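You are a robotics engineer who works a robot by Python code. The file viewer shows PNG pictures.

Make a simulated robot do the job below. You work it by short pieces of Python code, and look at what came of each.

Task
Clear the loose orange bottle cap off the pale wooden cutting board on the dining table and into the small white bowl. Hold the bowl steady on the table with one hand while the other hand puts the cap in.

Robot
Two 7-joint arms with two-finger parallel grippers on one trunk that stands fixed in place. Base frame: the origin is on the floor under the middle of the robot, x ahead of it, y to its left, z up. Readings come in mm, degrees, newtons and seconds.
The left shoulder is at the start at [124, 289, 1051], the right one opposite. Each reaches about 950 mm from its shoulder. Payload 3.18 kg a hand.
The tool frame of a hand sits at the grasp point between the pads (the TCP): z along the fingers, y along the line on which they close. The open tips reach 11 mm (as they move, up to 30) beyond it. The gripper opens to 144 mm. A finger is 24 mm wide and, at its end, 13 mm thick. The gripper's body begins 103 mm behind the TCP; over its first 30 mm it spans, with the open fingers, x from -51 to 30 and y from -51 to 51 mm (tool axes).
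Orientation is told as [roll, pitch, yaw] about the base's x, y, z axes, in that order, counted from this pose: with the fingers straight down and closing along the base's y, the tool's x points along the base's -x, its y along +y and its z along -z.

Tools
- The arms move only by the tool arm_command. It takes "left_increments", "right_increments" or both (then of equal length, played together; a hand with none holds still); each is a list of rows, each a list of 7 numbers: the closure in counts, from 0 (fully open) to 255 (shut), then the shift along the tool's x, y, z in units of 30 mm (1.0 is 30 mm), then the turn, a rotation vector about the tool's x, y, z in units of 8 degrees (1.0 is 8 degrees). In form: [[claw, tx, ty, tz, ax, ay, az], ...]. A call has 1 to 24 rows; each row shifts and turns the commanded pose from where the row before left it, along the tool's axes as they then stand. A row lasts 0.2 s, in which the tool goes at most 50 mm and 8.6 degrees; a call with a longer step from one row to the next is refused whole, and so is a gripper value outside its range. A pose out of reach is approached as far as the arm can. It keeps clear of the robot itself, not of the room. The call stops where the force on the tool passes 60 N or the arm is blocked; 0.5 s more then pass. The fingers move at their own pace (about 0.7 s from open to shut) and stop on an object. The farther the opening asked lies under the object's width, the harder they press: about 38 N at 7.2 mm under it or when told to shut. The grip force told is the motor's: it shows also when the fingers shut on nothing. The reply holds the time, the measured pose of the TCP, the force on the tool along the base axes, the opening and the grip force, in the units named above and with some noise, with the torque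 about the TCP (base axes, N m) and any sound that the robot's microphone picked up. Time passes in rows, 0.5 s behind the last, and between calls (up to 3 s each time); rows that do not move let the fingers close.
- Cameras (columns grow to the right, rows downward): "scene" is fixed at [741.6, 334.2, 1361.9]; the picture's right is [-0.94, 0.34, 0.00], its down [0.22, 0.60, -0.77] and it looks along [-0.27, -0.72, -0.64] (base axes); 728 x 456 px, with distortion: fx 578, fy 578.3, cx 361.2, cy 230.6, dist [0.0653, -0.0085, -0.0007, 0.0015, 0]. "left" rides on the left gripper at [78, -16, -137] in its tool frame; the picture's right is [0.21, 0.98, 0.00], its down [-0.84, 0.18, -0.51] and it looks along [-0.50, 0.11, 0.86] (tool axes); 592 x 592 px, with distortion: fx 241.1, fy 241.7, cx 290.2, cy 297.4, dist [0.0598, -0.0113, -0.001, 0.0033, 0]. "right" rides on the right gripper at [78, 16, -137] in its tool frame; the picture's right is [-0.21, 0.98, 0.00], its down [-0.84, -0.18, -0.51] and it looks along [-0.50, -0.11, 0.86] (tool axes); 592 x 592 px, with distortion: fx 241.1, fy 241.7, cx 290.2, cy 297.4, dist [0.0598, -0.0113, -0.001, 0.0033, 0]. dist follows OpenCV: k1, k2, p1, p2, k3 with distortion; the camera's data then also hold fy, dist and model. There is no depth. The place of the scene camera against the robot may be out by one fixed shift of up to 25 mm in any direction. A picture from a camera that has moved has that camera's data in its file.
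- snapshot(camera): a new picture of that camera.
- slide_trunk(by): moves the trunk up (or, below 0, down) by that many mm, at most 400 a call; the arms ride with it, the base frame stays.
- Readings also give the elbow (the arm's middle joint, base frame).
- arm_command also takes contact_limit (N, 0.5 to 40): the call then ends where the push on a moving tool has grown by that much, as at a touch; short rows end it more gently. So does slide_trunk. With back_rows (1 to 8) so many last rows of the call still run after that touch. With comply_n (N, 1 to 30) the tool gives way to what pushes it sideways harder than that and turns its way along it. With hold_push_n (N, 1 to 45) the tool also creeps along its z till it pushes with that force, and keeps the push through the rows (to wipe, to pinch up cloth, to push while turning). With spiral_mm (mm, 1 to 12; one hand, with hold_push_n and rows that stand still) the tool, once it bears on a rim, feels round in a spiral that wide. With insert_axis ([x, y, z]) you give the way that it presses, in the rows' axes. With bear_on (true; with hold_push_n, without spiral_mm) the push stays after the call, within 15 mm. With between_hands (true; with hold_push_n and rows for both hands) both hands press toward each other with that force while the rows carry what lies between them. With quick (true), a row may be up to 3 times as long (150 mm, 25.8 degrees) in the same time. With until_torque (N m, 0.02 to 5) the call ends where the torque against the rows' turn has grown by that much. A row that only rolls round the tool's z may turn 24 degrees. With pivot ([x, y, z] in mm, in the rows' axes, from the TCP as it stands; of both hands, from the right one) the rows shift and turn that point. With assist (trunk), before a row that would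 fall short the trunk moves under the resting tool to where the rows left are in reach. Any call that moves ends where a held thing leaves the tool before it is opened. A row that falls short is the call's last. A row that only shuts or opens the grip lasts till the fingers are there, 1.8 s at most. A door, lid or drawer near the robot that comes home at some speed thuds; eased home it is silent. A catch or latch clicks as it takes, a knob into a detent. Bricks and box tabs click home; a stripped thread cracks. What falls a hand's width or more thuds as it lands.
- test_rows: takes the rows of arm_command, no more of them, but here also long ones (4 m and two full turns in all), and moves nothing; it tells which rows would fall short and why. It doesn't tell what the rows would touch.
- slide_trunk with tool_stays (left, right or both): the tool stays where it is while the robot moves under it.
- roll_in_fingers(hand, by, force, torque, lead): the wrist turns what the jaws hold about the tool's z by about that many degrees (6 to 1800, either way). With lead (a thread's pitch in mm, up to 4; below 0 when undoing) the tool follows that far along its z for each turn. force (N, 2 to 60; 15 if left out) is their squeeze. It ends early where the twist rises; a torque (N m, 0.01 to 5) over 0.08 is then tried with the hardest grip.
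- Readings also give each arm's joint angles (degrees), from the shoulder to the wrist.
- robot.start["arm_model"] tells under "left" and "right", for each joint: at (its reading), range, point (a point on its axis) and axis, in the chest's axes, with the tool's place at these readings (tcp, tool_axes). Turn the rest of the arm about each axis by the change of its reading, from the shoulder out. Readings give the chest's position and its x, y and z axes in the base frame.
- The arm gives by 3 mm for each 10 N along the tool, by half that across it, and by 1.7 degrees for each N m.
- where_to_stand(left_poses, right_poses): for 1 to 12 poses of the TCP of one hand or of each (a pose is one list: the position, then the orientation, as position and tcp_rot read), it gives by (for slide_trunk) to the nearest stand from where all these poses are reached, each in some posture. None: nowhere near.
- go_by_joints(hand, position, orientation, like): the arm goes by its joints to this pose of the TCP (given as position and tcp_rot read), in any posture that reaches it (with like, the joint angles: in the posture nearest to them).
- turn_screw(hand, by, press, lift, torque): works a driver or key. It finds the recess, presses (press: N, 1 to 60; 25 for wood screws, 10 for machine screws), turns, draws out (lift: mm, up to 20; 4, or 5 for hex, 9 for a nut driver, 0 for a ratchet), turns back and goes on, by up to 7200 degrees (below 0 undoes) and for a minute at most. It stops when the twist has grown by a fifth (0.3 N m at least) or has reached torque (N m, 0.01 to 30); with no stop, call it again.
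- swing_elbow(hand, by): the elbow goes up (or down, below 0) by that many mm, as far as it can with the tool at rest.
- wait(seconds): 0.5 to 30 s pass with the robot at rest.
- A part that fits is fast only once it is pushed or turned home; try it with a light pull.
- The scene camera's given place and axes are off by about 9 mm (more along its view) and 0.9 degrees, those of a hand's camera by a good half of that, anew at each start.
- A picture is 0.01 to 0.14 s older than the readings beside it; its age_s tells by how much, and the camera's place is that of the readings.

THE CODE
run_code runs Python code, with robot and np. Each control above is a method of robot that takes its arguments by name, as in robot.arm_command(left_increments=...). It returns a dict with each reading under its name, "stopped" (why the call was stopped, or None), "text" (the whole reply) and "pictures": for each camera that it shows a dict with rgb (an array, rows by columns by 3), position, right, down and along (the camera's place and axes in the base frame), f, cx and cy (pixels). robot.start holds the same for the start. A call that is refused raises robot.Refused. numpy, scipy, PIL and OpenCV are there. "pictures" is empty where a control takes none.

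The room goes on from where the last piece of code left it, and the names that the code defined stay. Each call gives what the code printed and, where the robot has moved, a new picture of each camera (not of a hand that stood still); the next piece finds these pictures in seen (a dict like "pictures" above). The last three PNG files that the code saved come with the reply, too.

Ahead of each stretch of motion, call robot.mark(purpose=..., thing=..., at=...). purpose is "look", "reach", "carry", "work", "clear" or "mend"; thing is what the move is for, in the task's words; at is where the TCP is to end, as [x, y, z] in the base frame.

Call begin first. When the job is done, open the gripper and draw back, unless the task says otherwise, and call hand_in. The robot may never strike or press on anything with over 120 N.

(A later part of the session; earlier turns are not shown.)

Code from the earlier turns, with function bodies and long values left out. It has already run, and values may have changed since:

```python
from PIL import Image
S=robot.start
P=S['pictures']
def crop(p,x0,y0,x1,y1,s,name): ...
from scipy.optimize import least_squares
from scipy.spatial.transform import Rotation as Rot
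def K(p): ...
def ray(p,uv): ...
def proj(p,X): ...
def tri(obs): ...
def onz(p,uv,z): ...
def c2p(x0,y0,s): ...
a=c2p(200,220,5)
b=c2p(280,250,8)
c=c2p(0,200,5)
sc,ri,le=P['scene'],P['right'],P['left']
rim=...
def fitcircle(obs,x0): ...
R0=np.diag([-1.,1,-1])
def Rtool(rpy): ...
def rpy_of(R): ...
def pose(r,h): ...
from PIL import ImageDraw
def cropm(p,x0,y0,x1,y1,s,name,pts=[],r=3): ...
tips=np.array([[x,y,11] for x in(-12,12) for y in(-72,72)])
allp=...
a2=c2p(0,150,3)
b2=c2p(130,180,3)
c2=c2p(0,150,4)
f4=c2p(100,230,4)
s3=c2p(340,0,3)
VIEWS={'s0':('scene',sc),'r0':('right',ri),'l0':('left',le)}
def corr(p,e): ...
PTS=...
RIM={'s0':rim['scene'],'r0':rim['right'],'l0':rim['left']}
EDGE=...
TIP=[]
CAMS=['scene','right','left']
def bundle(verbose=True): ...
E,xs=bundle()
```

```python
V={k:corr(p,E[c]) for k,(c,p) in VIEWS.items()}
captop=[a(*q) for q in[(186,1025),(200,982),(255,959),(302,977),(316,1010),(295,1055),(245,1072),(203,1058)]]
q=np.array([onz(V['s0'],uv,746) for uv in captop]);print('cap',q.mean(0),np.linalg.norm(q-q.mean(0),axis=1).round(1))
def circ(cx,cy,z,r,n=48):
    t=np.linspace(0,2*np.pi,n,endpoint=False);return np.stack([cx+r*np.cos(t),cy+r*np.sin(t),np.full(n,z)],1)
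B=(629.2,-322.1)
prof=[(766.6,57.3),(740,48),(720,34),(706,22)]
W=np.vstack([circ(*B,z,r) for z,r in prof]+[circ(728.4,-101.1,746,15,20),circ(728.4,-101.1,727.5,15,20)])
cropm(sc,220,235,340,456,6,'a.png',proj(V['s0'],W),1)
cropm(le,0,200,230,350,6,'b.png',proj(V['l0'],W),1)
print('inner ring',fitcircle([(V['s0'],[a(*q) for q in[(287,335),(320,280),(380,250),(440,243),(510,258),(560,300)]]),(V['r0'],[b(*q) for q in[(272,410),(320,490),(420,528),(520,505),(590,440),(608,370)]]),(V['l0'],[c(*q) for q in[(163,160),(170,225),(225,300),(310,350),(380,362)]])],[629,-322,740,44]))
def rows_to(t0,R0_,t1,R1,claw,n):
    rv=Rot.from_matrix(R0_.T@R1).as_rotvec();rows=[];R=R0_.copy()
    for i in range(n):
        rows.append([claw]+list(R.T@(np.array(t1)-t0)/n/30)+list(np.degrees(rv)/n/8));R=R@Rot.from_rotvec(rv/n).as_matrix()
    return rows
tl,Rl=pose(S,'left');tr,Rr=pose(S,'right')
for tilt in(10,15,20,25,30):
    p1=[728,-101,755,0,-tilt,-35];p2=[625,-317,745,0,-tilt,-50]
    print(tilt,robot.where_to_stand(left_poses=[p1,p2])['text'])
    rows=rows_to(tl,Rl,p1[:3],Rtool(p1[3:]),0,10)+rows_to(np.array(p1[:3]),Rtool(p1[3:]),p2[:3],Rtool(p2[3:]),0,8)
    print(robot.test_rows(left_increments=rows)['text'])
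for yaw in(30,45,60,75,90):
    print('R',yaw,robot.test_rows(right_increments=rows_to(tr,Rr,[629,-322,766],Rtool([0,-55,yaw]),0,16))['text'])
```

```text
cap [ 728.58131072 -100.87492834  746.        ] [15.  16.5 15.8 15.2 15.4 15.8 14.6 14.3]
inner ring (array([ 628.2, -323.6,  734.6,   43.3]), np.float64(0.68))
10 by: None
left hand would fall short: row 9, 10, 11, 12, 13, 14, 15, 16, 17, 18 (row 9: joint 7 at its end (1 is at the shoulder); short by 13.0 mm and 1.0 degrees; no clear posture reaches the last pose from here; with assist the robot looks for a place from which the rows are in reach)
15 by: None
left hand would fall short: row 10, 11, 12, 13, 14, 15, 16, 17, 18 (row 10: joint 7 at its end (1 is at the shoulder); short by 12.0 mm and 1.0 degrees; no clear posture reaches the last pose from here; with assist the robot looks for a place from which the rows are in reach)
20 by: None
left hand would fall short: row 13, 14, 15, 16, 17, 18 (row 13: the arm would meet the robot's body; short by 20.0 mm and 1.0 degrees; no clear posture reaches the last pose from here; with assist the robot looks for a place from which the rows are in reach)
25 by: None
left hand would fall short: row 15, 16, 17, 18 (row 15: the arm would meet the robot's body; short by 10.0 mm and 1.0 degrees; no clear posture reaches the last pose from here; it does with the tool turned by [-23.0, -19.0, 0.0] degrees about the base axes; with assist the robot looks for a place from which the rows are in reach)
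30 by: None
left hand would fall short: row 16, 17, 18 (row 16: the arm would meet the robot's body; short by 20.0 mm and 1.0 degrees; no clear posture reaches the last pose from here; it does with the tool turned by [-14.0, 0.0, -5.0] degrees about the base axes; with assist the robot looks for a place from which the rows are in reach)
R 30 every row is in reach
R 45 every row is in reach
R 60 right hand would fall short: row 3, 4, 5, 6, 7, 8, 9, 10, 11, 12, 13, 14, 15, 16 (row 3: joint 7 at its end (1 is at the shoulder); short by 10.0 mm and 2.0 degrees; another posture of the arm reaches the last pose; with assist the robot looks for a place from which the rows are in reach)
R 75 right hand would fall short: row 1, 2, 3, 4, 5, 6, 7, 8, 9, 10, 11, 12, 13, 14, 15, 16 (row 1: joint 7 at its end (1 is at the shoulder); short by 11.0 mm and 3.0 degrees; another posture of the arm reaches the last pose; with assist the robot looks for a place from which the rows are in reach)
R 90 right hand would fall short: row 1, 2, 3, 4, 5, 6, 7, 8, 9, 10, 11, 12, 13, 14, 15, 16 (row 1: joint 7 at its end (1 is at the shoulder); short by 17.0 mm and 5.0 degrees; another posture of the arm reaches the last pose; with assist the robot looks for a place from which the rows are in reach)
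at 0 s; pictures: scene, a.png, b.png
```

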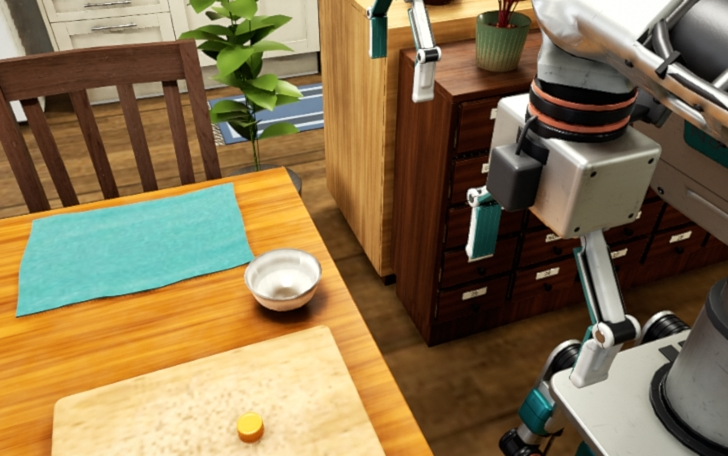

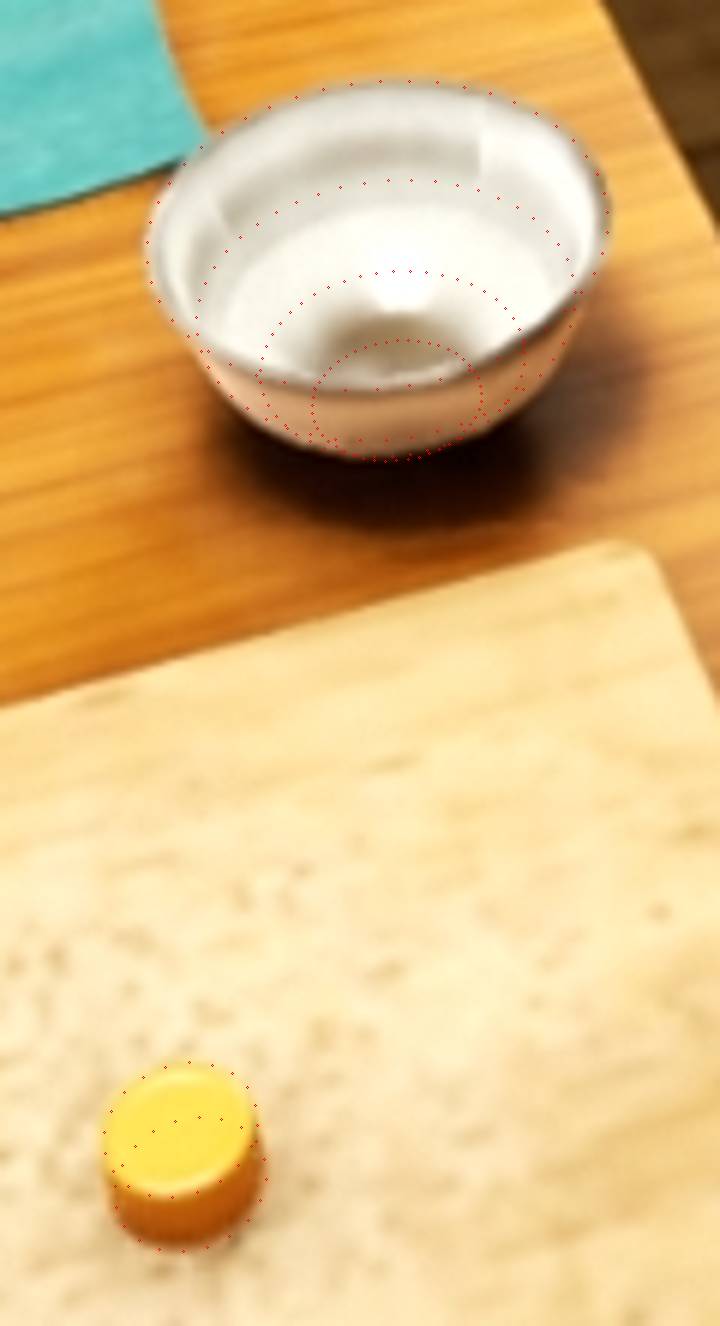

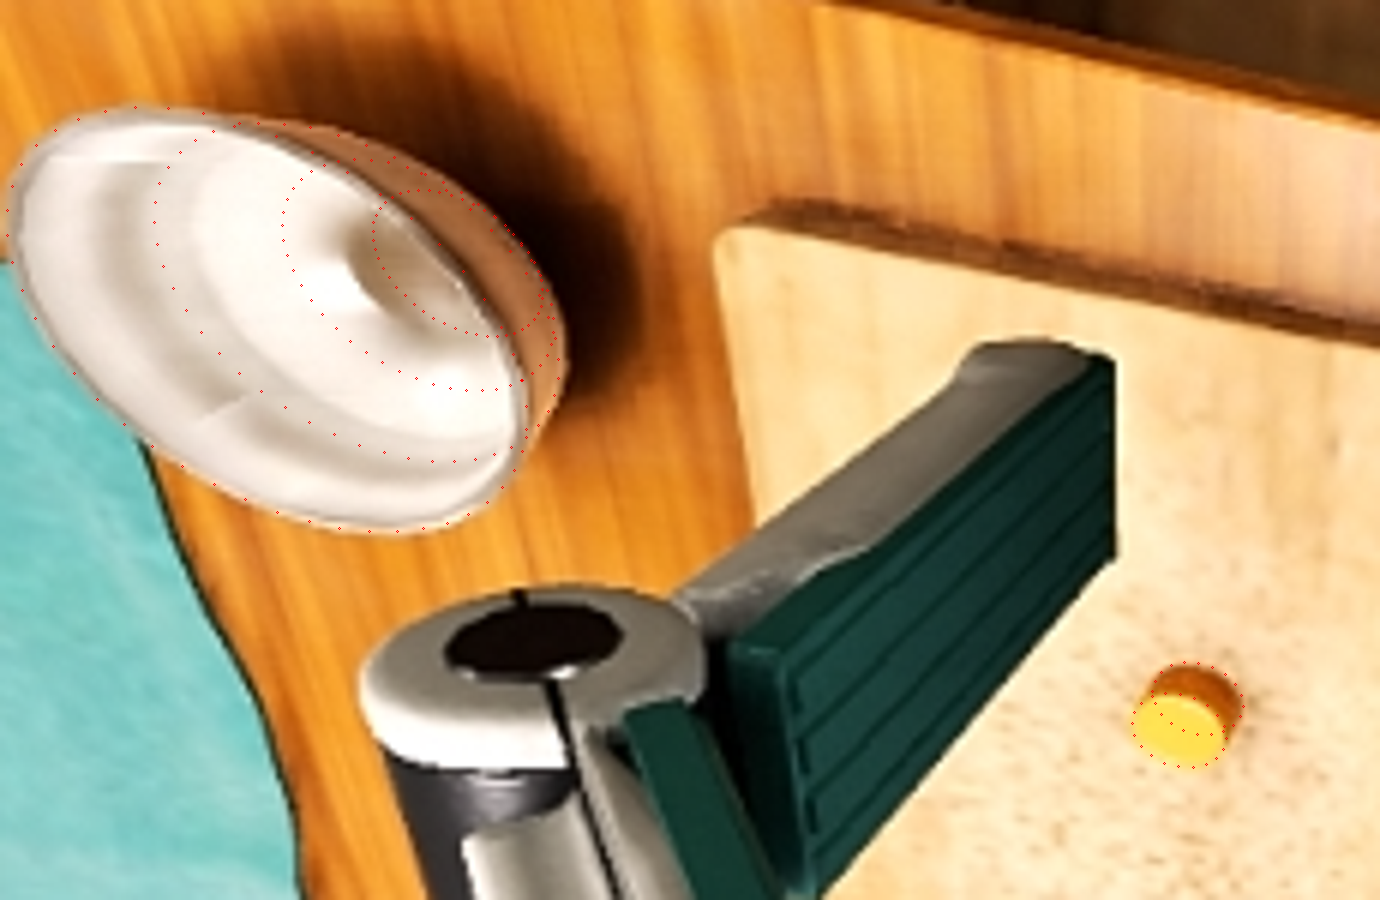

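```python
for tilt in(25,30,35,40,45):
    for yaw in(-50,-65,-80):
        p1=[722,-95,755,0,-tilt,-45];p2=[622,-310,750,0,-tilt,yaw]
        w=robot.where_to_stand(left_poses=[p2])['text']
        rows=rows_to(tl,Rl,p1[:3],Rtool(p1[3:]),0,12)+rows_to(np.array(p1[:3]),Rtool(p1[3:]),p2[:3],Rtool(p2[3:]),0,10)
        print(tilt,yaw,w,'|',robot.test_rows(left_increments=rows)['text'][:260])
print('swap')
for tilt,yaw in((45,-60),(55,-60),(60,-50),(60,-40)):
    print(tilt,yaw,robot.test_rows(left_increments=rows_to(tl,Rl,[629,-322,766],Rtool([0,-tilt,yaw]),0,16))['text'][:250])
for tilt,yaw in((0,0),(10,0),(10,20),(0,-30)):
    print(tilt,yaw,robot.test_rows(right_increments=rows_to(tr,Rr,[728,-101,755],Rtool([0,-tilt,yaw]),0,16))['text'][:250])
```

```text
25 -50 by: None | left hand would fall short: row 17, 19, 20, 21, 22 (row 17: the arm would meet the robot's body; short by 10.0 mm and 0.0 degrees; no clear posture reaches the last pose from here; it does with the tool turned by [-23.0, -19.0, 0.0] degrees about the base axes
25 -65 by: None | left hand would fall short: row 15, 16, 17, 18, 19, 20, 21, 22 (row 15: the arm would meet the robot's body; short by 7.0 mm and 1.0 degrees; no clear posture reaches the last pose from here; it does with the tool turned by [-14.0, -6.0, 0.0] degrees about the
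25 -80 by: None | left hand would fall short: row 14, 15, 16, 17, 18, 19, 20, 21, 22 (row 14: the arm would meet the robot's body; short by 17.0 mm and 2.0 degrees; no clear posture reaches the last pose from here; it does with the tool turned by [-18.0, -23.0, 9.0] degrees abo
30 -50 by: None | left hand would fall short: row 20, 22 (row 20: the arm would meet the robot's body; short by 23.0 mm and 0.0 degrees; no clear posture reaches the last pose from here; it does with the tool turned by [-14.0, 0.0, -5.0] degrees about the base axes; with assist
30 -65 by: None | left hand would fall short: row 18, 19, 20, 21, 22 (row 18: the arm would meet the robot's body; short by 12.0 mm and 1.0 degrees; no clear posture reaches the last pose from here; it does with the tool turned by [-14.0, -6.0, 0.0] degrees about the base axes;
30 -80 by: None | left hand would fall short: row 16, 17, 18, 19, 20, 21, 22 (row 16: joint 7 at its end (1 is at the shoulder); short by 19.0 mm and 3.0 degrees; no clear posture reaches the last pose from here; it does with the tool turned by [-18.0, -22.0, 11.0] degrees abou
35 -50 by: None | left hand would fall short: row 21 (row 21: the arm would meet the robot's body; short by 24.0 mm and 1.0 degrees; no clear posture reaches the last pose from here; it does with the tool turned by [-8.0, 9.0, -9.0] degrees about the base axes; with assist the 
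35 -65 by: None | left hand would fall short: row 20, 21, 22 (row 20: the arm would meet the robot's body; short by 11.0 mm and 1.0 degrees; no clear posture reaches the last pose from here; it does with the tool turned by [-14.0, -6.0, 0.0] degrees about the base axes; with as
35 -80 by: None | left hand would fall short: row 17, 18, 19, 20, 21, 22 (row 17: joint 7 at its end (1 is at the shoulder); short by 7.0 mm and 1.0 degrees; no clear posture reaches the last pose from here; it does with the tool turned by [2.0, -12.0, 9.0] degrees about the ba
40 -50 by: None | left hand would fall short: row 22 (row 22: the arm would meet the robot's body; short by 22.0 mm and 0.0 degrees; no clear posture reaches the last pose from here; it does with the tool turned by [-7.0, 9.0, -10.0] degrees about the base axes; with assist the
40 -65 by: 0.0 | left hand would fall short: row 22 (row 22: the arm would meet the robot's body; short by 22.0 mm and 2.0 degrees; another posture of the arm reaches the last pose; with assist the robot looks for a place from which the rows are in reach)
40 -80 by: -100.0 | left hand would fall short: row 19, 20, 21, 22 (row 19: joint 7 at its end (1 is at the shoulder); short by 23.0 mm and 3.0 degrees; another posture of the arm reaches the last pose; with assist the robot looks for a place from which the rows are in reach)
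45 -50 by: None | every row is in reach
45 -65 by: -100.0 | every row is in reach
45 -80 by: -100.0 | left hand would fall short: row 20, 21, 22 (row 20: joint 7 at its end (1 is at the shoulder); short by 24.0 mm and 3.0 degrees; another posture of the arm reaches the last pose; with assist the robot looks for a place from which the rows are in reach)
swap
45 -60 every row is in reach
55 -60 every row is in reach
60 -50 left hand would fall short: row 15, 16 (row 15: the arm would meet the robot's body; short by 11.0 mm and 2.0 degrees; another posture of the arm reaches the last pose; with assist the robot looks for a place from which the rows are in reach)
60 -40 left hand would fall short: row 13, 14, 15, 16 (row 13: the arm would meet the robot's body; short by 10.0 mm and 1.0 degrees; no clear posture reaches the last pose from here; it does with the tool turned by [-6.0, 5.0, -13.0] degrees about the base
0 0 right hand would fall short: row 12, 13, 14, 15, 16 (row 12: joint 2 at its end (1 is at the shoulder); short by 28.0 mm and 0.0 degrees; another posture of the arm reaches the last pose; with assist the robot looks for a place from which the rows ar
10 0 right hand would fall short: row 12, 13, 14, 15, 16 (row 12: joint 1, 2 at its end (1 is at the shoulder); short by 7.0 mm and 0.0 degrees; another posture of the arm reaches the last pose; with assist the robot looks for a place from which the rows 
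10 20 right hand would fall short: row 13, 14, 15, 16 (row 13: joint 1, 2 at its end (1 is at the shoulder); short by 27.0 mm and 1.0 degrees; another posture of the arm reaches the last pose; with assist the robot looks for a place from which the rows are
0 -30 right hand would fall short: row 12, 13, 14, 15, 16 (row 12: joint 2 at its end (1 is at the shoulder); short by 28.0 mm and 1.0 degrees; another posture of the arm reaches the last pose; with assist the robot looks for a place from which the rows ar
at 0 s; pictures: scene
```

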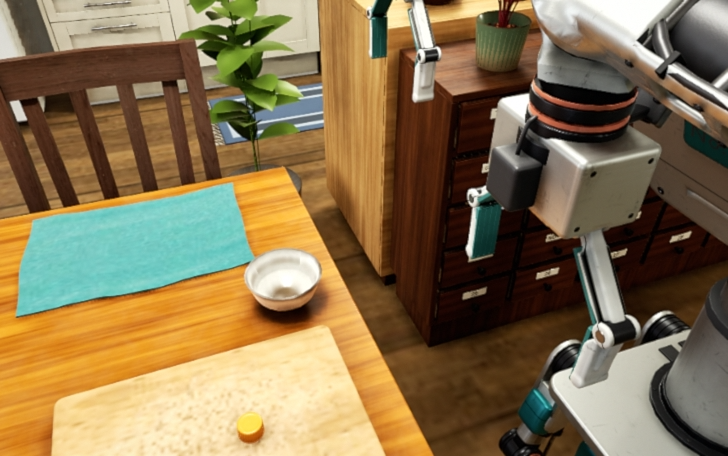

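```python
# knuckle geometry by mirror symmetry in the left camera
def toolray(p,uv,t,R):
    o,d=ray(p,uv);return R.T@(o-t),R.T@d
def symtri(p,uvm,uvp,t,R):
    A=np.zeros((3,3));bb=np.zeros(3)
    for uv,m in((uvm,np.array([1,-1,1])),(uvp,np.ones(3))):
        o,d=toolray(p,uv,t,R);o=o*m;d=d*m;M=np.eye(3)-np.outer(d,d);A+=M;bb+=M@o
    return np.linalg.solve(A,bb).round(1)
print('knuckle',symtri(V['l0'],c(443,535),(490,373),tl,Rl))
for nm,uv in(('kn centre',c(443,535)),('kn outer',c(300,575)),('tip outer',c(812,290)),('base outer',c(560,495))):
    o,d=toolray(V['l0'],uv,tl,Rl);print(nm,[(o+d*(x-o[0])/d[0]).round(1) for x in(10,12,14,16)])
def path_rows(poses,claws):
    rows=[]
    for (t0,Ra),(t1,Rb),cl in zip(poses[:-1],poses[1:],claws):
        rows.append([float(cl)]+[float(v) for v in Ra.T@(t1-t0)/30]+[float(v) for v in np.degrees(Rot.from_matrix(Ra.T@Rb).as_rotvec())/8])
    return rows
def bez(ctrl,Ra,Rb,n,ease=.5,rot_end=1.):
    from math import comb
    ctrl=np.array(ctrl,float);m=len(ctrl)-1;u=np.linspace(0,1,400)
    C=sum(comb(m,i)*((1-u)**(m-i)*u**i)[:,None]*ctrl[i] for i in range(m+1))
    L=np.r_[0,np.cumsum(np.linalg.norm(np.diff(C,axis=0),axis=1))];L=L/max(L[-1],1e-9)
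    rv=Rot.from_matrix(Ra.T@Rb).as_rotvec();out=[]
    for k in range(n+1):
        s=k/n;s=(1-ease)*s+ease*(3*s*s-2*s**3)
        out.append((np.array([np.interp(s,L,C[:,j]) for j in range(3)]),Ra@Rot.from_rotvec(rv*min(1,s/rot_end)).as_matrix()))
    return out
CAP=np.array([728.5,-101.]);BW=np.array([629.,-322.5])
def left_pose(xy,zc,tilt,yaw,ahead=0):
    R=Rtool([0,-tilt,yaw]);h=np.array([np.cos(np.radians(yaw)),np.sin(np.radians(yaw)),0])
    return np.r_[xy,zc]+h*ahead-R@[11.5,0,30],R
for tilt in(38,40,42,44,46):
  for yaw in(-54,-60,-66):
    g=left_pose(CAP,732,tilt,-45);pl=left_pose(BW,732,tilt,yaw,4);up=(pl[0]+[0,0,55],pl[1])
    rows=path_rows(bez([tl,g[0]],Rl,g[1],10,0)+bez([g[0],g[0]+[0,0,70],up[0]],g[1],up[1],8,0)[1:]+bez([up[0],pl[0]],up[1],pl[1],3,0)[1:],[0]*30)
    print(tilt,yaw,pl[0].round(),robot.test_rows(left_increments=rows)['text'][:150])
def right_pose(az,lean,depth,tipz=29,rw=55.,zr=766.):
    e=np.array([np.cos(np.radians(az)),np.sin(np.radians(az)),0]);l=np.radians(lean)
    z=-e*np.sin(l)+np.array([0,0,-np.cos(l)]);y=-e*np.cos(l)+np.array([0,0,np.sin(l)]);R=np.stack([np.cross(y,z),y,z],1)
    return np.r_[BW,zr]+e*rw+z*(depth-tipz),R
for az in(260,270,280,290,300):
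    g=right_pose(az,20,18);pre=g[0]-g[1][:,2]*55
    rows=path_rows(bez([tr,pre-g[1][:,2]*90,pre],Rr,g[1],10)+bez([pre,g[0]],g[1],g[1],3)[1:],[0]*30)
    print(az,g[0].round(),rpy_of(g[1]).round(),robot.test_rows(right_increments=rows)['text'][:200])
```

```text
knuckle [ 11.3  87.2 -48.9]
kn centre [array([ 10. , -88.5, -47.4]), array([ 12. , -86.5, -49.8]), array([ 14. , -84.5, -52.3]), array([ 16. , -82.4, -54.7])]
kn outer [array([ 10. , -93.3, -54.5]), array([ 12. , -91.2, -56.7]), array([ 14., -89., -59.]), array([ 16. , -86.8, -61.2])]
tip outer [array([ 10. , -85.6,   9.2]), array([ 12. , -83.7,   5.1]), array([ 14. , -81.7,   1. ]), array([ 16. , -79.8,  -3.1])]
base outer [array([ 10. , -84.5, -39.7]), array([ 12. , -82.6, -42.3]), array([ 14. , -80.7, -45. ]), array([ 16. , -78.8, -47.7])]
38 -54 [ 626. -318.  763.] left hand would fall short: row 18 (row 18: the arm would meet the robot's body; short by 34.0 mm and 1.0 degrees; no clear posture reaches the last p
38 -60 [ 626. -318.  763.] left hand would fall short: row 17, 18 (row 17: the arm would meet the robot's body; short by 10.0 mm and 1.0 degrees; no clear posture reaches the la
38 -66 [ 627. -318.  763.] left hand would fall short: row 17, 18 (row 17: the arm would meet the robot's body; short by 24.0 mm and 2.0 degrees; no clear posture reaches the la
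40 -54 [ 625. -317.  762.] left hand would fall short: row 18 (row 18: the arm would meet the robot's body; short by 23.0 mm and 1.0 degrees; no clear posture reaches the last p
40 -60 [ 626. -317.  762.] left hand would fall short: row 18 (row 18: the arm would meet the robot's body; short by 11.0 mm and 1.0 degrees; no clear posture reaches the last p
40 -66 [ 626. -317.  762.] left hand would fall short: row 17, 18 (row 17: the arm would meet the robot's body; short by 6.0 mm and 0.0 degrees; the last pose is in reach with t
42 -54 [ 625. -316.  762.] left hand would fall short: row 18 (row 18: the arm would meet the robot's body; short by 8.0 mm and 0.0 degrees; no clear posture reaches the last po
42 -60 [ 625. -316.  762.] every row is in reach
42 -66 [ 626. -316.  762.] left hand would fall short: row 18 (row 18: the arm would meet the robot's body; short by 23.0 mm and 2.0 degrees; another posture of the arm reaches 
44 -54 [ 624. -316.  762.] every row is in reach
44 -60 [ 625. -315.  762.] every row is in reach
44 -66 [ 626. -315.  762.] left hand would fall short: row 18 (row 18: the arm would meet the robot's body; short by 7.0 mm and 1.0 degrees; another posture of the arm reaches t
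46 -54 [ 623. -315.  761.] every row is in reach
46 -60 [ 624. -314.  761.] every row is in reach
46 -66 [ 625. -314.  761.] every row is in reach
260 [ 619. -380.  776.] [ 20.  -0. -10.] every row is in reach
270 [ 629. -381.  776.] [20.  0. -0.] right hand would fall short: row 1, 2, 3, 4, 5, 6, 7 (row 1: joint 7 at its end (1 is at the shoulder); short by 6.0 mm and 1.0 degrees; another posture of the arm reaches the last pose; with assist t
280 [ 639. -380.  776.] [20.  0. 10.] right hand would fall short: row 1, 2, 3, 4, 5, 6, 7, 8 (row 1: joint 7 at its end (1 is at the shoulder); short by 14.0 mm and 1.0 degrees; another posture of the arm reaches the last pose; with assi
290 [ 649. -378.  776.] [20.  0. 20.] right hand would fall short: row 1, 2, 3, 4, 5, 6, 7, 8, 9 (row 1: joint 7 at its end (1 is at the shoulder); short by 17.0 mm and 2.0 degrees; another posture of the arm reaches the last pose; with a
300 [ 658. -373.  776.] [20.  0. 30.] right hand would fall short: row 1, 2, 3, 4, 5, 6, 7, 8, 9, 10 (row 1: joint 7 at its end (1 is at the shoulder); short by 11.0 mm and 2.0 degrees; another posture of the arm reaches the last pose; wi
at 0 s; pictures: scene
```

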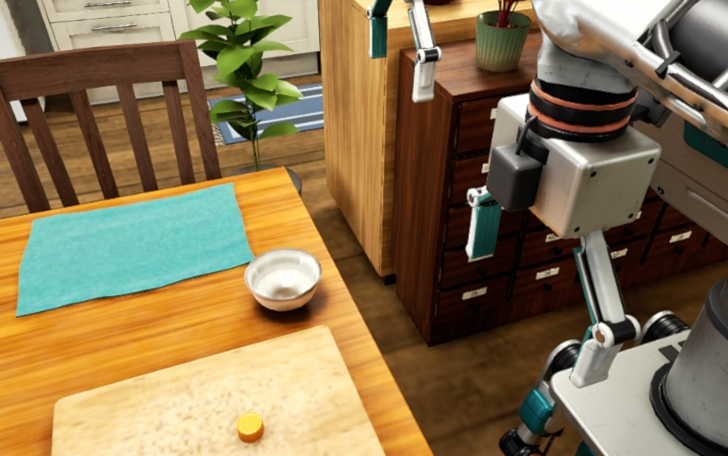

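```python
from scipy.spatial import cKDTree
def box(x,y,z,st=3):
    g=[np.linspace(a_,b_,max(2,int(abs(b_-a_)/st)+1)) for a_,b_ in(x,y,z)];return np.stack(np.meshgrid(*g),-1).reshape(-1,3)
def hand(w,tip=30):
    f=[box((-12,12),(w/2,w/2+13),(tip-57,tip)),box((-13,13),(w/2+4,w/2+24),(tip-69,tip-52)),box((-12,12),(w/2+2,w/2+24),(-103,tip-69))]
    f=np.vstack(f);return np.vstack([f,f*[1,-1,1],box((-51,30),(-51,51),(-175,-103),6),box((30,105),(-42,42),(-185,-120),6)])
inner=np.array([(0,713),(18,713.5),(26,718),(35,726),(43,735),(47,748),(51,760),(55,766.6),(57.5,766.6)])
dense=np.vstack([np.linspace(p_,q_,20) for p_,q_ in zip(inner[:-1],inner[1:])]);bt=cKDTree(dense)
def W_(ps,pts): return ps[0]+pts@ps[1].T
def bowl_clear(W): return bt.query(np.c_[np.hypot(*(W[:,:2]-BW).T),W[:,2]])[0].min()
for az in(270,290,300):
  rt=cKDTree(W_(right_pose(az,20,18),hand(5,29)))
  for zc in(728,732,736):
    print(az,zc,[(ah,round(bowl_clear(W_(left_pose(BW,zc,46,-60,ah),hand(39)))),round(rt.query(W_(left_pose(BW,zc,46,-60,ah),hand(39)))[0].min())) for ah in(-4,0,4,8)])
def bez(ctrl,Ra,Rb,n,ease=.5,r0=0.,r1=1.):
    from math import comb
    ctrl=np.array(ctrl,float);m=len(ctrl)-1;u=np.linspace(0,1,400)
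    C=sum(comb(m,i)*((1-u)**(m-i)*u**i)[:,None]*ctrl[i] for i in range(m+1))
    L=np.r_[0,np.cumsum(np.linalg.norm(np.diff(C,axis=0),axis=1))];L=L/max(L[-1],1e-9)
    rv=Rot.from_matrix(Ra.T@Rb).as_rotvec();out=[]
    for k in range(n+1):
        s=k/n;s=(1-ease)*s+ease*(3*s*s-2*s**3)
        out.append((np.array([np.interp(s,L,C[:,j]) for j in range(3)]),Ra@Rot.from_rotvec(rv*np.clip((s-r0)/(r1-r0),0,1)).as_matrix()))
    return out
for az in(280,290,300):
  for r0 in(.2,.35,.5):
    g=right_pose(az,20,18);pre=g[0]-g[1][:,2]*45
    rows=path_rows(bez([tr,pre-g[1][:,2]*70,pre],Rr,g[1],12,.5,r0)+bez([pre,g[0]],g[1],g[1],3)[1:],[0]*30)
    print(az,r0,robot.test_rows(right_increments=rows)['text'][:200])
```

```text
270 728 [(-4, 0, 15), (0, 0, 12), (4, 0, 9), (8, 0, 7)]
270 732 [(-4, 0, 13), (0, 0, 9), (4, 0, 7), (8, 2, 4)]
270 736 [(-4, 4, 12), (0, 4, 8), (4, 4, 4), (8, 5, 2)]
290 728 [(-4, 0, 22), (0, 0, 18), (4, 0, 15), (8, 0, 12)]
290 732 [(-4, 0, 20), (0, 0, 16), (4, 0, 13), (8, 2, 9)]
290 736 [(-4, 4, 19), (0, 4, 16), (4, 4, 12), (8, 5, 8)]
300 728 [(-4, 0, 25), (0, 0, 22), (4, 0, 18), (8, 0, 16)]
300 732 [(-4, 0, 24), (0, 0, 20), (4, 0, 17), (8, 2, 14)]
300 736 [(-4, 4, 23), (0, 4, 20), (4, 4, 16), (8, 5, 13)]
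280 0.2 right hand would fall short: row 4, 5, 6, 7, 8, 9, 10, 11 (row 4: joint 7 at its end (1 is at the shoulder); short by 20.0 mm and 2.0 degrees; another posture of the arm reaches the last pose; with as
280 0.35 right hand would fall short: row 5, 6, 7, 8, 9, 10, 11, 12 (row 5: joint 7 at its end (1 is at the shoulder); short by 17.0 mm and 1.0 degrees; another posture of the arm reaches the last pose; with a
280 0.5 right hand would fall short: row 7, 8, 9, 10, 11, 12 (row 7: joint 7 at its end (1 is at the shoulder); short by 32.0 mm and 5.0 degrees; another posture of the arm reaches the last pose; with assist 
290 0.2 right hand would fall short: row 4, 5, 6, 7, 8, 9, 10, 11, 12 (row 4: joint 7 at its end (1 is at the shoulder); short by 26.0 mm and 3.0 degrees; another posture of the arm reaches the last pose; wit
290 0.35 right hand would fall short: row 5, 6, 7, 8, 9, 10, 11, 12 (row 5: joint 7 at its end (1 is at the shoulder); short by 24.0 mm and 2.0 degrees; another posture of the arm reaches the last pose; with a
290 0.5 right hand would fall short: row 7, 8, 9, 10, 11, 12 (row 7: joint 7 at its end (1 is at the shoulder); short by 34.0 mm and 6.0 degrees; another posture of the arm reaches the last pose; with assist 
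300 0.2 right hand would fall short: row 4, 5, 6, 7, 8, 9, 10, 11, 12 (row 4: joint 7 at its end (1 is at the shoulder); short by 21.0 mm and 3.0 degrees; another posture of the arm reaches the last pose; wit
300 0.35 right hand would fall short: row 5, 6, 7, 8, 9, 10, 11, 12 (row 5: joint 7 at its end (1 is at the shoulder); short by 28.0 mm and 2.0 degrees; another posture of the arm reaches the last pose; with a
300 0.5 right hand would fall short: row 6, 7, 8, 9, 10, 11, 12 (row 6: joint 7 at its end (1 is at the shoulder); short by 8.0 mm and 0.0 degrees; another posture of the arm reaches the last pose; with assis
at 0 s; pictures: scene
```

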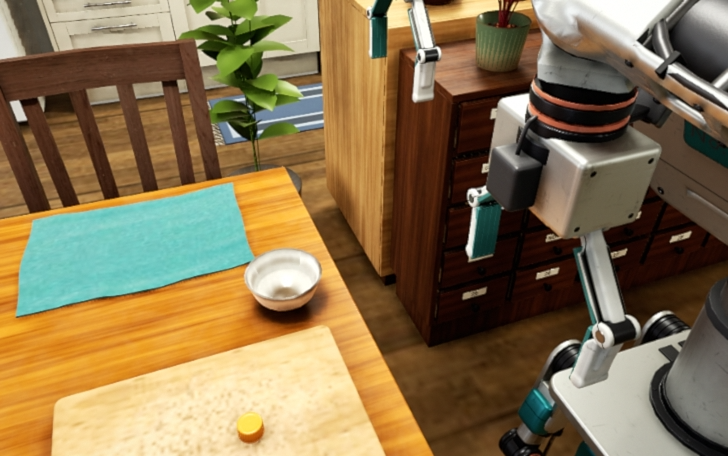

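```python
def right_pose(az,lean,depth,pitch=0,tipz=29,rw=55.,zr=766.):
    e=np.array([np.cos(np.radians(az)),np.sin(np.radians(az)),0]);l=np.radians(lean)
    z=-e*np.sin(l)+np.array([0,0,-np.cos(l)]);y=-e*np.cos(l)+np.array([0,0,np.sin(l)]);R=np.stack([np.cross(y,z),y,z],1)
    R=R@Rot.from_euler('y',-pitch,degrees=True).as_matrix()
    return np.r_[BW,zr]+e*rw+R[:,2]*(depth-tipz),R
for az in(265,270,280,290):
  for pitch in(0,10,20):
    g=right_pose(az,20,18,pitch);pre=g[0]-g[1][:,2]*45
    rows=path_rows(bez([tr,pre-g[1][:,2]*70,pre],Rr,g[1],13,.5,0)+bez([pre,g[0]],g[1],g[1],3)[1:],[0]*30)
    print(az,pitch,rpy_of(g[1]).round(),robot.test_rows(right_increments=rows)['text'][:150])
```

```text
265 0 [20.  0. -5.] right hand would fall short: row 6, 7, 8, 9, 11 (row 6: joint 7 at its end (1 is at the shoulder); short by 19.0 mm and 1.0 degrees; another posture o
265 10 [20. -9. -8.] every row is in reach
265 20 [ 21. -19. -12.] every row is in reach
270 0 [20.  0. -0.] right hand would fall short: row 3, 4, 5, 6, 7, 8, 9, 10 (row 3: joint 7 at its end (1 is at the shoulder); short by 23.0 mm and 2.0 degrees; another 
270 10 [20. -9. -3.] right hand would fall short: row 10 (row 10: joint 7 at its end (1 is at the shoulder); short by 20.0 mm and 2.0 degrees; another posture of the arm r
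270 20 [ 21. -19.  -7.] every row is in reach
280 0 [20.  0. 10.] right hand would fall short: row 1, 2, 3, 4, 5, 6, 7, 8, 9, 10, 11 (row 1: joint 7 at its end (1 is at the shoulder); short by 6.0 mm and 1.0 degrees;
280 10 [20. -9.  7.] right hand would fall short: row 2, 3, 4, 5, 6, 7, 8, 9, 10, 11 (row 2: joint 7 at its end (1 is at the shoulder); short by 10.0 mm and 1.0 degrees; a
280 20 [ 21. -19.   3.] right hand would fall short: row 6, 7, 8, 9, 10 (row 6: joint 7 at its end (1 is at the shoulder); short by 17.0 mm and 2.0 degrees; another posture o
290 0 [20.  0. 20.] right hand would fall short: row 1, 2, 3, 4, 5, 6, 7, 8, 9, 10, 11, 12 (row 1: joint 7 at its end (1 is at the shoulder); short by 10.0 mm and 1.0 deg
290 10 [20. -9. 17.] right hand would fall short: row 1, 2, 3, 4, 5, 6, 7, 8, 9, 10, 11, 12 (row 1: joint 7 at its end (1 is at the shoulder); short by 8.0 mm and 1.0 degr
290 20 [ 21. -19.  13.] right hand would fall short: row 2, 3, 4, 5, 6, 7, 8, 9, 10, 11 (row 2: joint 7 at its end (1 is at the shoulder); short by 19.0 mm and 2.0 degrees; a
at 0 s; pictures: scene
```

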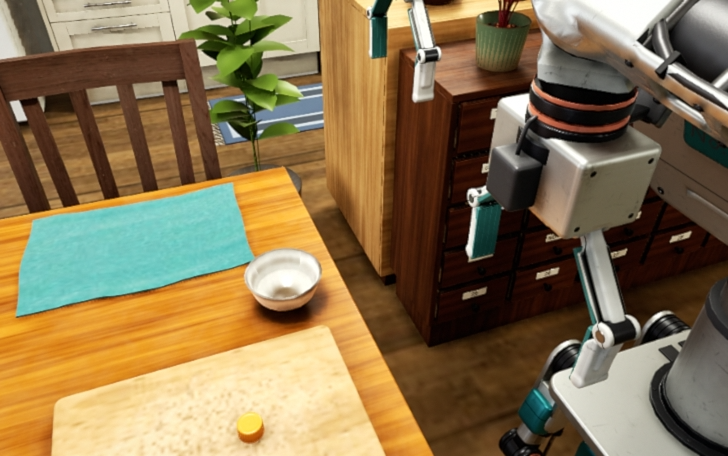

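```python
AM=S['arm_model']
def fk(h,q,r=S):
    m=AM[h];R=np.eye(3);t=np.zeros(3);pts=[]
    for i in range(7):
        p=np.array(m['point'][i]);ax=np.array(m['axis'][i]);ax=ax/np.linalg.norm(ax)
        pts.append(R@p+t);Ri=Rot.from_rotvec(ax*np.radians(q[i]-m['at'][i])).as_matrix()
        t=t+R@(p-Ri@p);R=R@Ri
    C=np.array(r['chest axes']).T;c0=np.array(r['chest position'])
    return c0+C@(R@np.array(m['tcp'])+t),C@R@np.array(m['tool_axes']).T,c0+np.array(pts)@C.T
q0=np.array(S['right_joint angles']);print(fk('right',q0)[:2])
def ik(h,ps,q0,j7=None):
    def res(q):
        t,R,_=fk(h,q);r=list(t-ps[0])+list(3*np.degrees(Rot.from_matrix(R.T@ps[1]).as_rotvec()))+list(.01*(q-q0))
        if j7 is not None:r.append(q[6]-j7)
        return r
    s=least_squares(res,q0);return s.x.round(),np.abs(s.fun[:6]).max().round(1),fk(h,s.x)[2][3].round()
for az in(270,285,295):
    g=right_pose(az,20,18,0)
    for j7 in(None,-170,-160,-150):print(az,j7,ik('right',g,q0,j7))
```

```text
(array([ 429.8737756 , -374.30253094, 1037.07934614]), array([[-0.9999481 ,  0.00763256,  0.00273612],
       [ 0.0076464 ,  1.00000496,  0.00169577],
       [-0.0027426 ,  0.0016487 , -0.99994599]]))
270 None (array([ -41.,  125.,   43.,   91.,  -72.,   70., -183.]), np.float64(0.0), array([ 335., -575., 1137.]))
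270 -170 (array([ -57.,  118.,   67.,   92.,  -90.,   80., -178.]), np.float64(2.9), array([ 321., -595., 1083.]))
270 -160 (array([ -55.,  118.,   65.,   94.,  -90.,   79., -175.]), np.float64(5.6), array([ 320., -596., 1087.]))
270 -150 (array([ -53.,  118.,   62.,   95.,  -90.,   77., -173.]), np.float64(8.5), array([ 318., -596., 1093.]))
285 None (array([ -45.,  130.,   45.,   82.,  -70.,   78., -204.]), np.float64(0.0), array([ 364., -552., 1132.]))
285 -170 (array([ -57.,  123.,   67.,   87.,  -90.,   85., -193.]), np.float64(7.8), array([ 346., -577., 1086.]))
285 -160 (array([ -56.,  123.,   65.,   88.,  -90.,   83., -191.]), np.float64(10.2), array([ 344., -578., 1090.]))
285 -150 (array([ -54.,  123.,   63.,   90.,  -90.,   81., -188.]), np.float64(12.7), array([ 342., -579., 1094.]))
295 None (array([ -48.,  134.,   47.,   76.,  -71.,   84., -217.]), np.float64(0.0), array([ 384., -534., 1129.]))
295 -170 (array([ -57.,  127.,   66.,   84.,  -90.,   87., -203.]), np.float64(11.6), array([ 362., -564., 1090.]))
295 -160 (array([ -56.,  126.,   64.,   85.,  -90.,   86., -200.]), np.float64(14.3), array([ 360., -565., 1093.]))
295 -150 (array([ -55.,  126.,   63.,   87.,  -90.,   84., -198.]), np.float64(17.0), array([ 358., -566., 1097.]))
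at 0 s; pictures: none, as the robot has not moved
```

```python
def best_margin(h,ps,q0):
    lo,hi=np.array(AM[h]['range']).T
    def res(q):
        t,R,_=fk(h,q);m=np.minimum(q-lo,hi-q)
        return list(5*(t-ps[0]))+list(20*np.degrees(Rot.from_matrix(R.T@ps[1]).as_rotvec()))+list(.02*(q-q0))+list(.3*np.maximum(0,20-m))
    s=least_squares(res,q0);return s.x.round(),np.minimum(s.x-lo,hi-s.x).min().round(),fk(h,s.x)[2][3].round()
for az in(230,245,260,270,280,290):
  for pitch in(0,15,30,40):
    g=right_pose(az,20,18,pitch);rt=cKDTree(W_(g,hand(5,29)))
    print(az,pitch,*best_margin('right',g,q0),[(ah,round(rt.query(W_(left_pose(BW,737,46,-60,ah),hand(39)))[0].min())) for ah in(-10,-5,0)])
for zc in(734,737,740):print(zc,[(ah,round(bowl_clear(W_(left_pose(BW,zc,46,-60,ah),hand(39))),1)) for ah in(-14,-10,-5,0)])
ql=np.array(S['left_joint angles'])
for tilt,yaw in((30,-30),(35,-40),(46,-45),(46,-60)):print(tilt,yaw,best_margin('left',left_pose(CAP,733,tilt,yaw),ql))
for tilt,yaw in((44,-55),(46,-60),(46,-55),(50,-55)):print(tilt,yaw,best_margin('left',left_pose(BW,737,tilt,yaw,-5),ql))
```

```text
230 0 [ -31.  115.   37.  113.  -93.   56. -117.] 31.0 [ 277. -609. 1138.] [(-10, 2), (-5, 1), (0, 1)]
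230 15 [ -35.  112.   42.  125. -126.   61.  -91.] 19.0 [ 268. -618. 1120.] [(-10, 1), (-5, 1), (0, 1)]
230 30 [ -28.  125.   26.  134. -154.   63.  -58.] 10.0 [ 309. -578. 1177.] [(-10, 3), (-5, 1), (0, 1)]
230 40 [ -33.  131.   26.  138. -171.   79.  -48.] -7.0 [ 345. -553. 1175.] [(-10, 4), (-5, 1), (0, 1)]
245 0 [ -34.  118.   37.  105.  -81.   58. -144.] 28.0 [ 293. -601. 1141.] [(-10, 4), (-5, 1), (0, 1)]
245 15 [ -32.  112.   38.  119. -111.   53. -116.] 25.0 [ 262. -620. 1124.] [(-10, 7), (-5, 2), (0, 1)]
245 30 [ -35.  109.   37.  130. -146.   57.  -90.] 14.0 [ 254. -626. 1109.] [(-10, 10), (-5, 6), (0, 1)]
245 40 [ -46.  108.   45.  136. -169.   69.  -80.] -5.0 [ 258. -627. 1084.] [(-10, 12), (-5, 7), (0, 3)]
260 0 [ -47.  118.   54.   97.  -84.   72. -167.] 5.0 [ 309. -599. 1107.] [(-10, 12), (-5, 7), (0, 3)]
260 15 [ -32.  114.   36.  112.  -93.   50. -145.] 27.0 [ 271. -614. 1130.] [(-10, 15), (-5, 10), (0, 5)]
260 30 [ -16.  149.   -7.  124.  -29.  -15. -157.] -2.0 [ 334. -482. 1281.] [(-10, 18), (-5, 13), (0, 8)]
260 40 [ -47.  101.   47.  130. -154.   49. -101.] 10.0 [ 218. -641. 1068.] [(-10, 19), (-5, 14), (0, 9)]
270 0 [ -49.  121.   56.   91.  -82.   76. -181.] -9.0 [ 328. -587. 1106.] [(-10, 17), (-5, 12), (0, 8)]
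270 15 [ -41.  113.   48.  106.  -89.   56. -164.] 8.0 [ 278. -615. 1109.] [(-10, 19), (-5, 14), (0, 9)]
270 30 [ -32.  107.   35.  118. -110.   39. -138.] 26.0 [ 239. -631. 1105.] [(-10, 22), (-5, 17), (0, 12)]
270 40 [ -18.  144.   -8.  124.  -35.  -26. -159.] 3.0 [ 330. -508. 1259.] [(-10, 23), (-5, 18), (0, 13)]
280 0 [ -52.  125.   57.   85.  -81.   82. -195.] -23.0 [ 348. -573. 1104.] [(-10, 22), (-5, 17), (0, 12)]
280 15 [ -48.  114.   55.  100.  -84.   62. -181.] -9.0 [ 293. -610. 1098.] [(-10, 23), (-5, 18), (0, 13)]
280 30 [ -34.  109.   36.  112.  -90.   37. -164.] 8.0 [ 251. -627. 1110.] [(-10, 25), (-5, 20), (0, 15)]
280 40 [ -34.  103.   34.  118. -111.   27. -144.] 26.0 [ 223. -639. 1089.] [(-10, 26), (-5, 22), (0, 17)]
290 0 [ -54.  129.   59.   79.  -81.   87. -209.] -37.0 [ 368. -557. 1101.] [(-10, 25), (-5, 20), (0, 15)]
290 15 [ -51.  117.   58.   93.  -80.   67. -197.] -25.0 [ 312. -599. 1094.] [(-10, 26), (-5, 22), (0, 17)]
290 30 [ -49.  108.   54.  105.  -82.   46. -187.] -15.0 [ 259. -627. 1082.] [(-10, 29), (-5, 24), (0, 20)]
290 40 [ -47.  103.   49.  110.  -85.   31. -179.] -7.0 [ 230. -638. 1072.] [(-10, 30), (-5, 25), (0, 21)]
734 [(-14, np.float64(0.1)), (-10, np.float64(0.3)), (-5, np.float64(2.4)), (0, np.float64(2.4))]
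737 [(-14, np.float64(0.1)), (-10, np.float64(1.9)), (-5, np.float64(4.9)), (0, np.float64(5.4))]
740 [(-14, np.float64(1.4)), (-10, np.float64(3.8)), (-5, np.float64(6.8)), (0, np.float64(8.4))]
30 -30 (array([ 109.,    2.,  -99.,   75., -132.,   71., -148.]), np.float64(24.0), array([ 489.,  273., 1036.]))
35 -40 (array([ 109.,    7., -100.,   81., -130.,   60., -152.]), np.float64(20.0), array([ 489.,  304., 1034.]))
46 -45 (array([ 102.,   15.,  -97.,   89., -144.,   51., -147.]), np.float64(20.0), array([480., 350., 993.]))
46 -60 (array([ 124.,    8., -128.,   83.,  -93.,   13., -161.]), np.float64(11.0), array([ 484.,  315., 1112.]))
44 -55 (array([ 100.,  -15.,  -95.,   70., -143.,   57., -153.]), np.float64(8.0), array([462., 165., 983.]))
46 -60 (array([ 103.,  -13.,  -99.,   71., -135.,   48., -153.]), np.float64(10.0), array([468., 177., 997.]))
46 -55 (array([ 100.,  -14.,  -96.,   72., -145.,   55., -149.]), np.float64(9.0), array([463., 172., 982.]))
50 -55 (array([ 104.,  -13., -103.,   75., -147.,   47., -135.]), np.float64(10.0), array([ 469.,  179., 1002.]))
at 0 s; pictures: none, as the robot has not moved
```

```python
gR=right_pose(266,20,18,17);gL=left_pose(CAP,733,46,-52,1)
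preR=gR[0]-gR[1][:,2]*45;preL=gL[0]-gL[1][:,2]*50
n=12
pR=bez([tr,preR-gR[1][:,2]*70,preR],Rr,gR[1],n);pL=bez([tl,preL-gL[1][:,2]*70,preL],Rl,gL[1],n)
rR=path_rows(pR,np.linspace(20,185,n).round());rL=path_rows(pL,np.linspace(15,150,n).round())
# whole job, both arms
pl=left_pose(BW,738,46,-58,-4);up=(pl[0]+[0,0,50],pl[1])
rest=path_rows([pL[-1],gL]+bez([gL[0],gL[0]+[0,0,70],up[0]],gL[1],up[1],8,0)[1:]+[pl],[200]*10)
restR=path_rows([pR[-1],gR],[200])+[[200,0,0,0,0,0,0]]*9
t=robot.test_rows(left_increments=rL+rest,right_increments=rR+restR)['text'];print(t)
if t.startswith('every row'):
    robot.mark(purpose='reach',thing='small white bowl (right hand) and orange bottle cap (left hand)',at=[float(v) for v in preR])
    r1=robot.arm_command(left_increments=rL,right_increments=rR);print(r1['text']);print(preL,rpy_of(gL[1]),preR,rpy_of(gR[1]))
```

```text
every row is in reach
time: 3.1
left_position: [699.1, -63.0, 797.0]
left_tcp_rot: [0.0, -46.0, -51.7]
left_ft_force: [-0.6, -0.4, 0.2]
left_torque: [0.03, 0.0, -0.01]
left_opening: 59.3
left_grasp_force: 0.1
left_joint angles: [106.3, 21.8, -96.5, 96.4, -133.6, 48.5, -156.2]
left_elbow: [471.8, 392.6, 1016.0]
right_position: [608.6, -392.7, 815.6]
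right_tcp_rot: [20.7, -16.0, -9.8]
right_ft_force: [0.8, -0.2, -0.3]
right_torque: [0.03, 0.0, -0.03]
right_opening: 39.3
right_grasp_force: 0.1
right_joint angles: [-24.4, 110.3, 34.8, 111.8, -89.7, 56.1, -157.7]
right_elbow: [241.8, -621.3, 1133.4]
left joints allow a turn about the tool's z of: [100.0, -360.0]
right joints allow a turn about the tool's z of: [330.0, -10.0]
trunk travel left (down, up): [-137.0, 233.0]
chest position: [106.1, -0.3, 1059.3]
chest axes: [[0.9331, 0.0, -0.3596], [0.0, 1.0, 0.0001], [0.3596, -0.0001, 0.9331]]
[698.60433282 -62.73529096 796.84507734] [ 3.18055468e-15 -4.60000000e+01 -5.20000000e+01] [ 607.5527864  -394.49552291  816.32342125] [ 20.83685847 -15.94649266  -9.96949955]
at 3 s; pictures: scene, right, left
```

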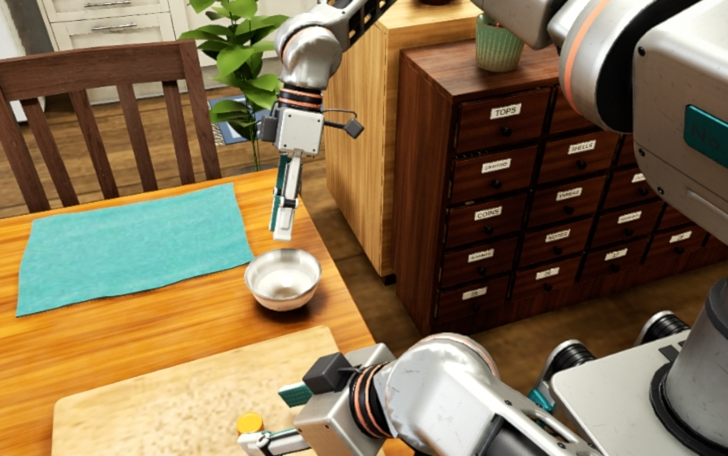

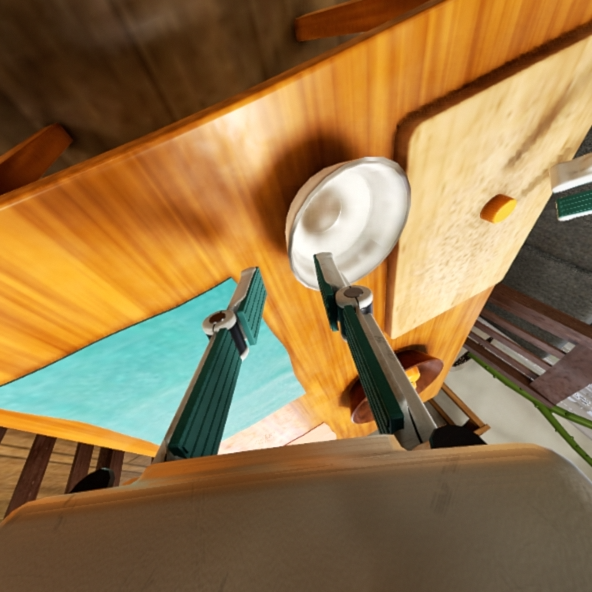

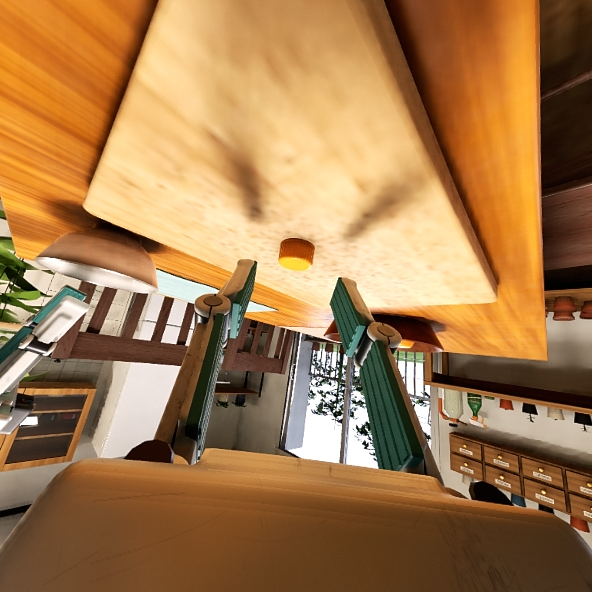

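```python
P1=dict(seen);VIEWS.update({'r1':('right',P1['right']),'l1':('left',P1['left']),'s1':('scene',P1['scene'])})
V={k:corr(p,E[c_]) for k,(c_,p) in VIEWS.items()}
W=np.vstack([circ(*B,z,r) for z,r in prof[:1]]+[circ(728.4,-101.1,746,15,20),circ(728.4,-101.1,727.5,15,20)])
cropm(P1['right'],220,110,530,350,5,'a.png',proj(V['r1'],W),1)
cropm(P1['left'],220,220,370,340,9,'b.png',proj(V['l1'],W),1)
cropm(P1['left'],20,190,180,330,8,'c.png',proj(V['l1'],W),1)
```

```text
at 3 s; pictures: a.png, b.png, c.png
```

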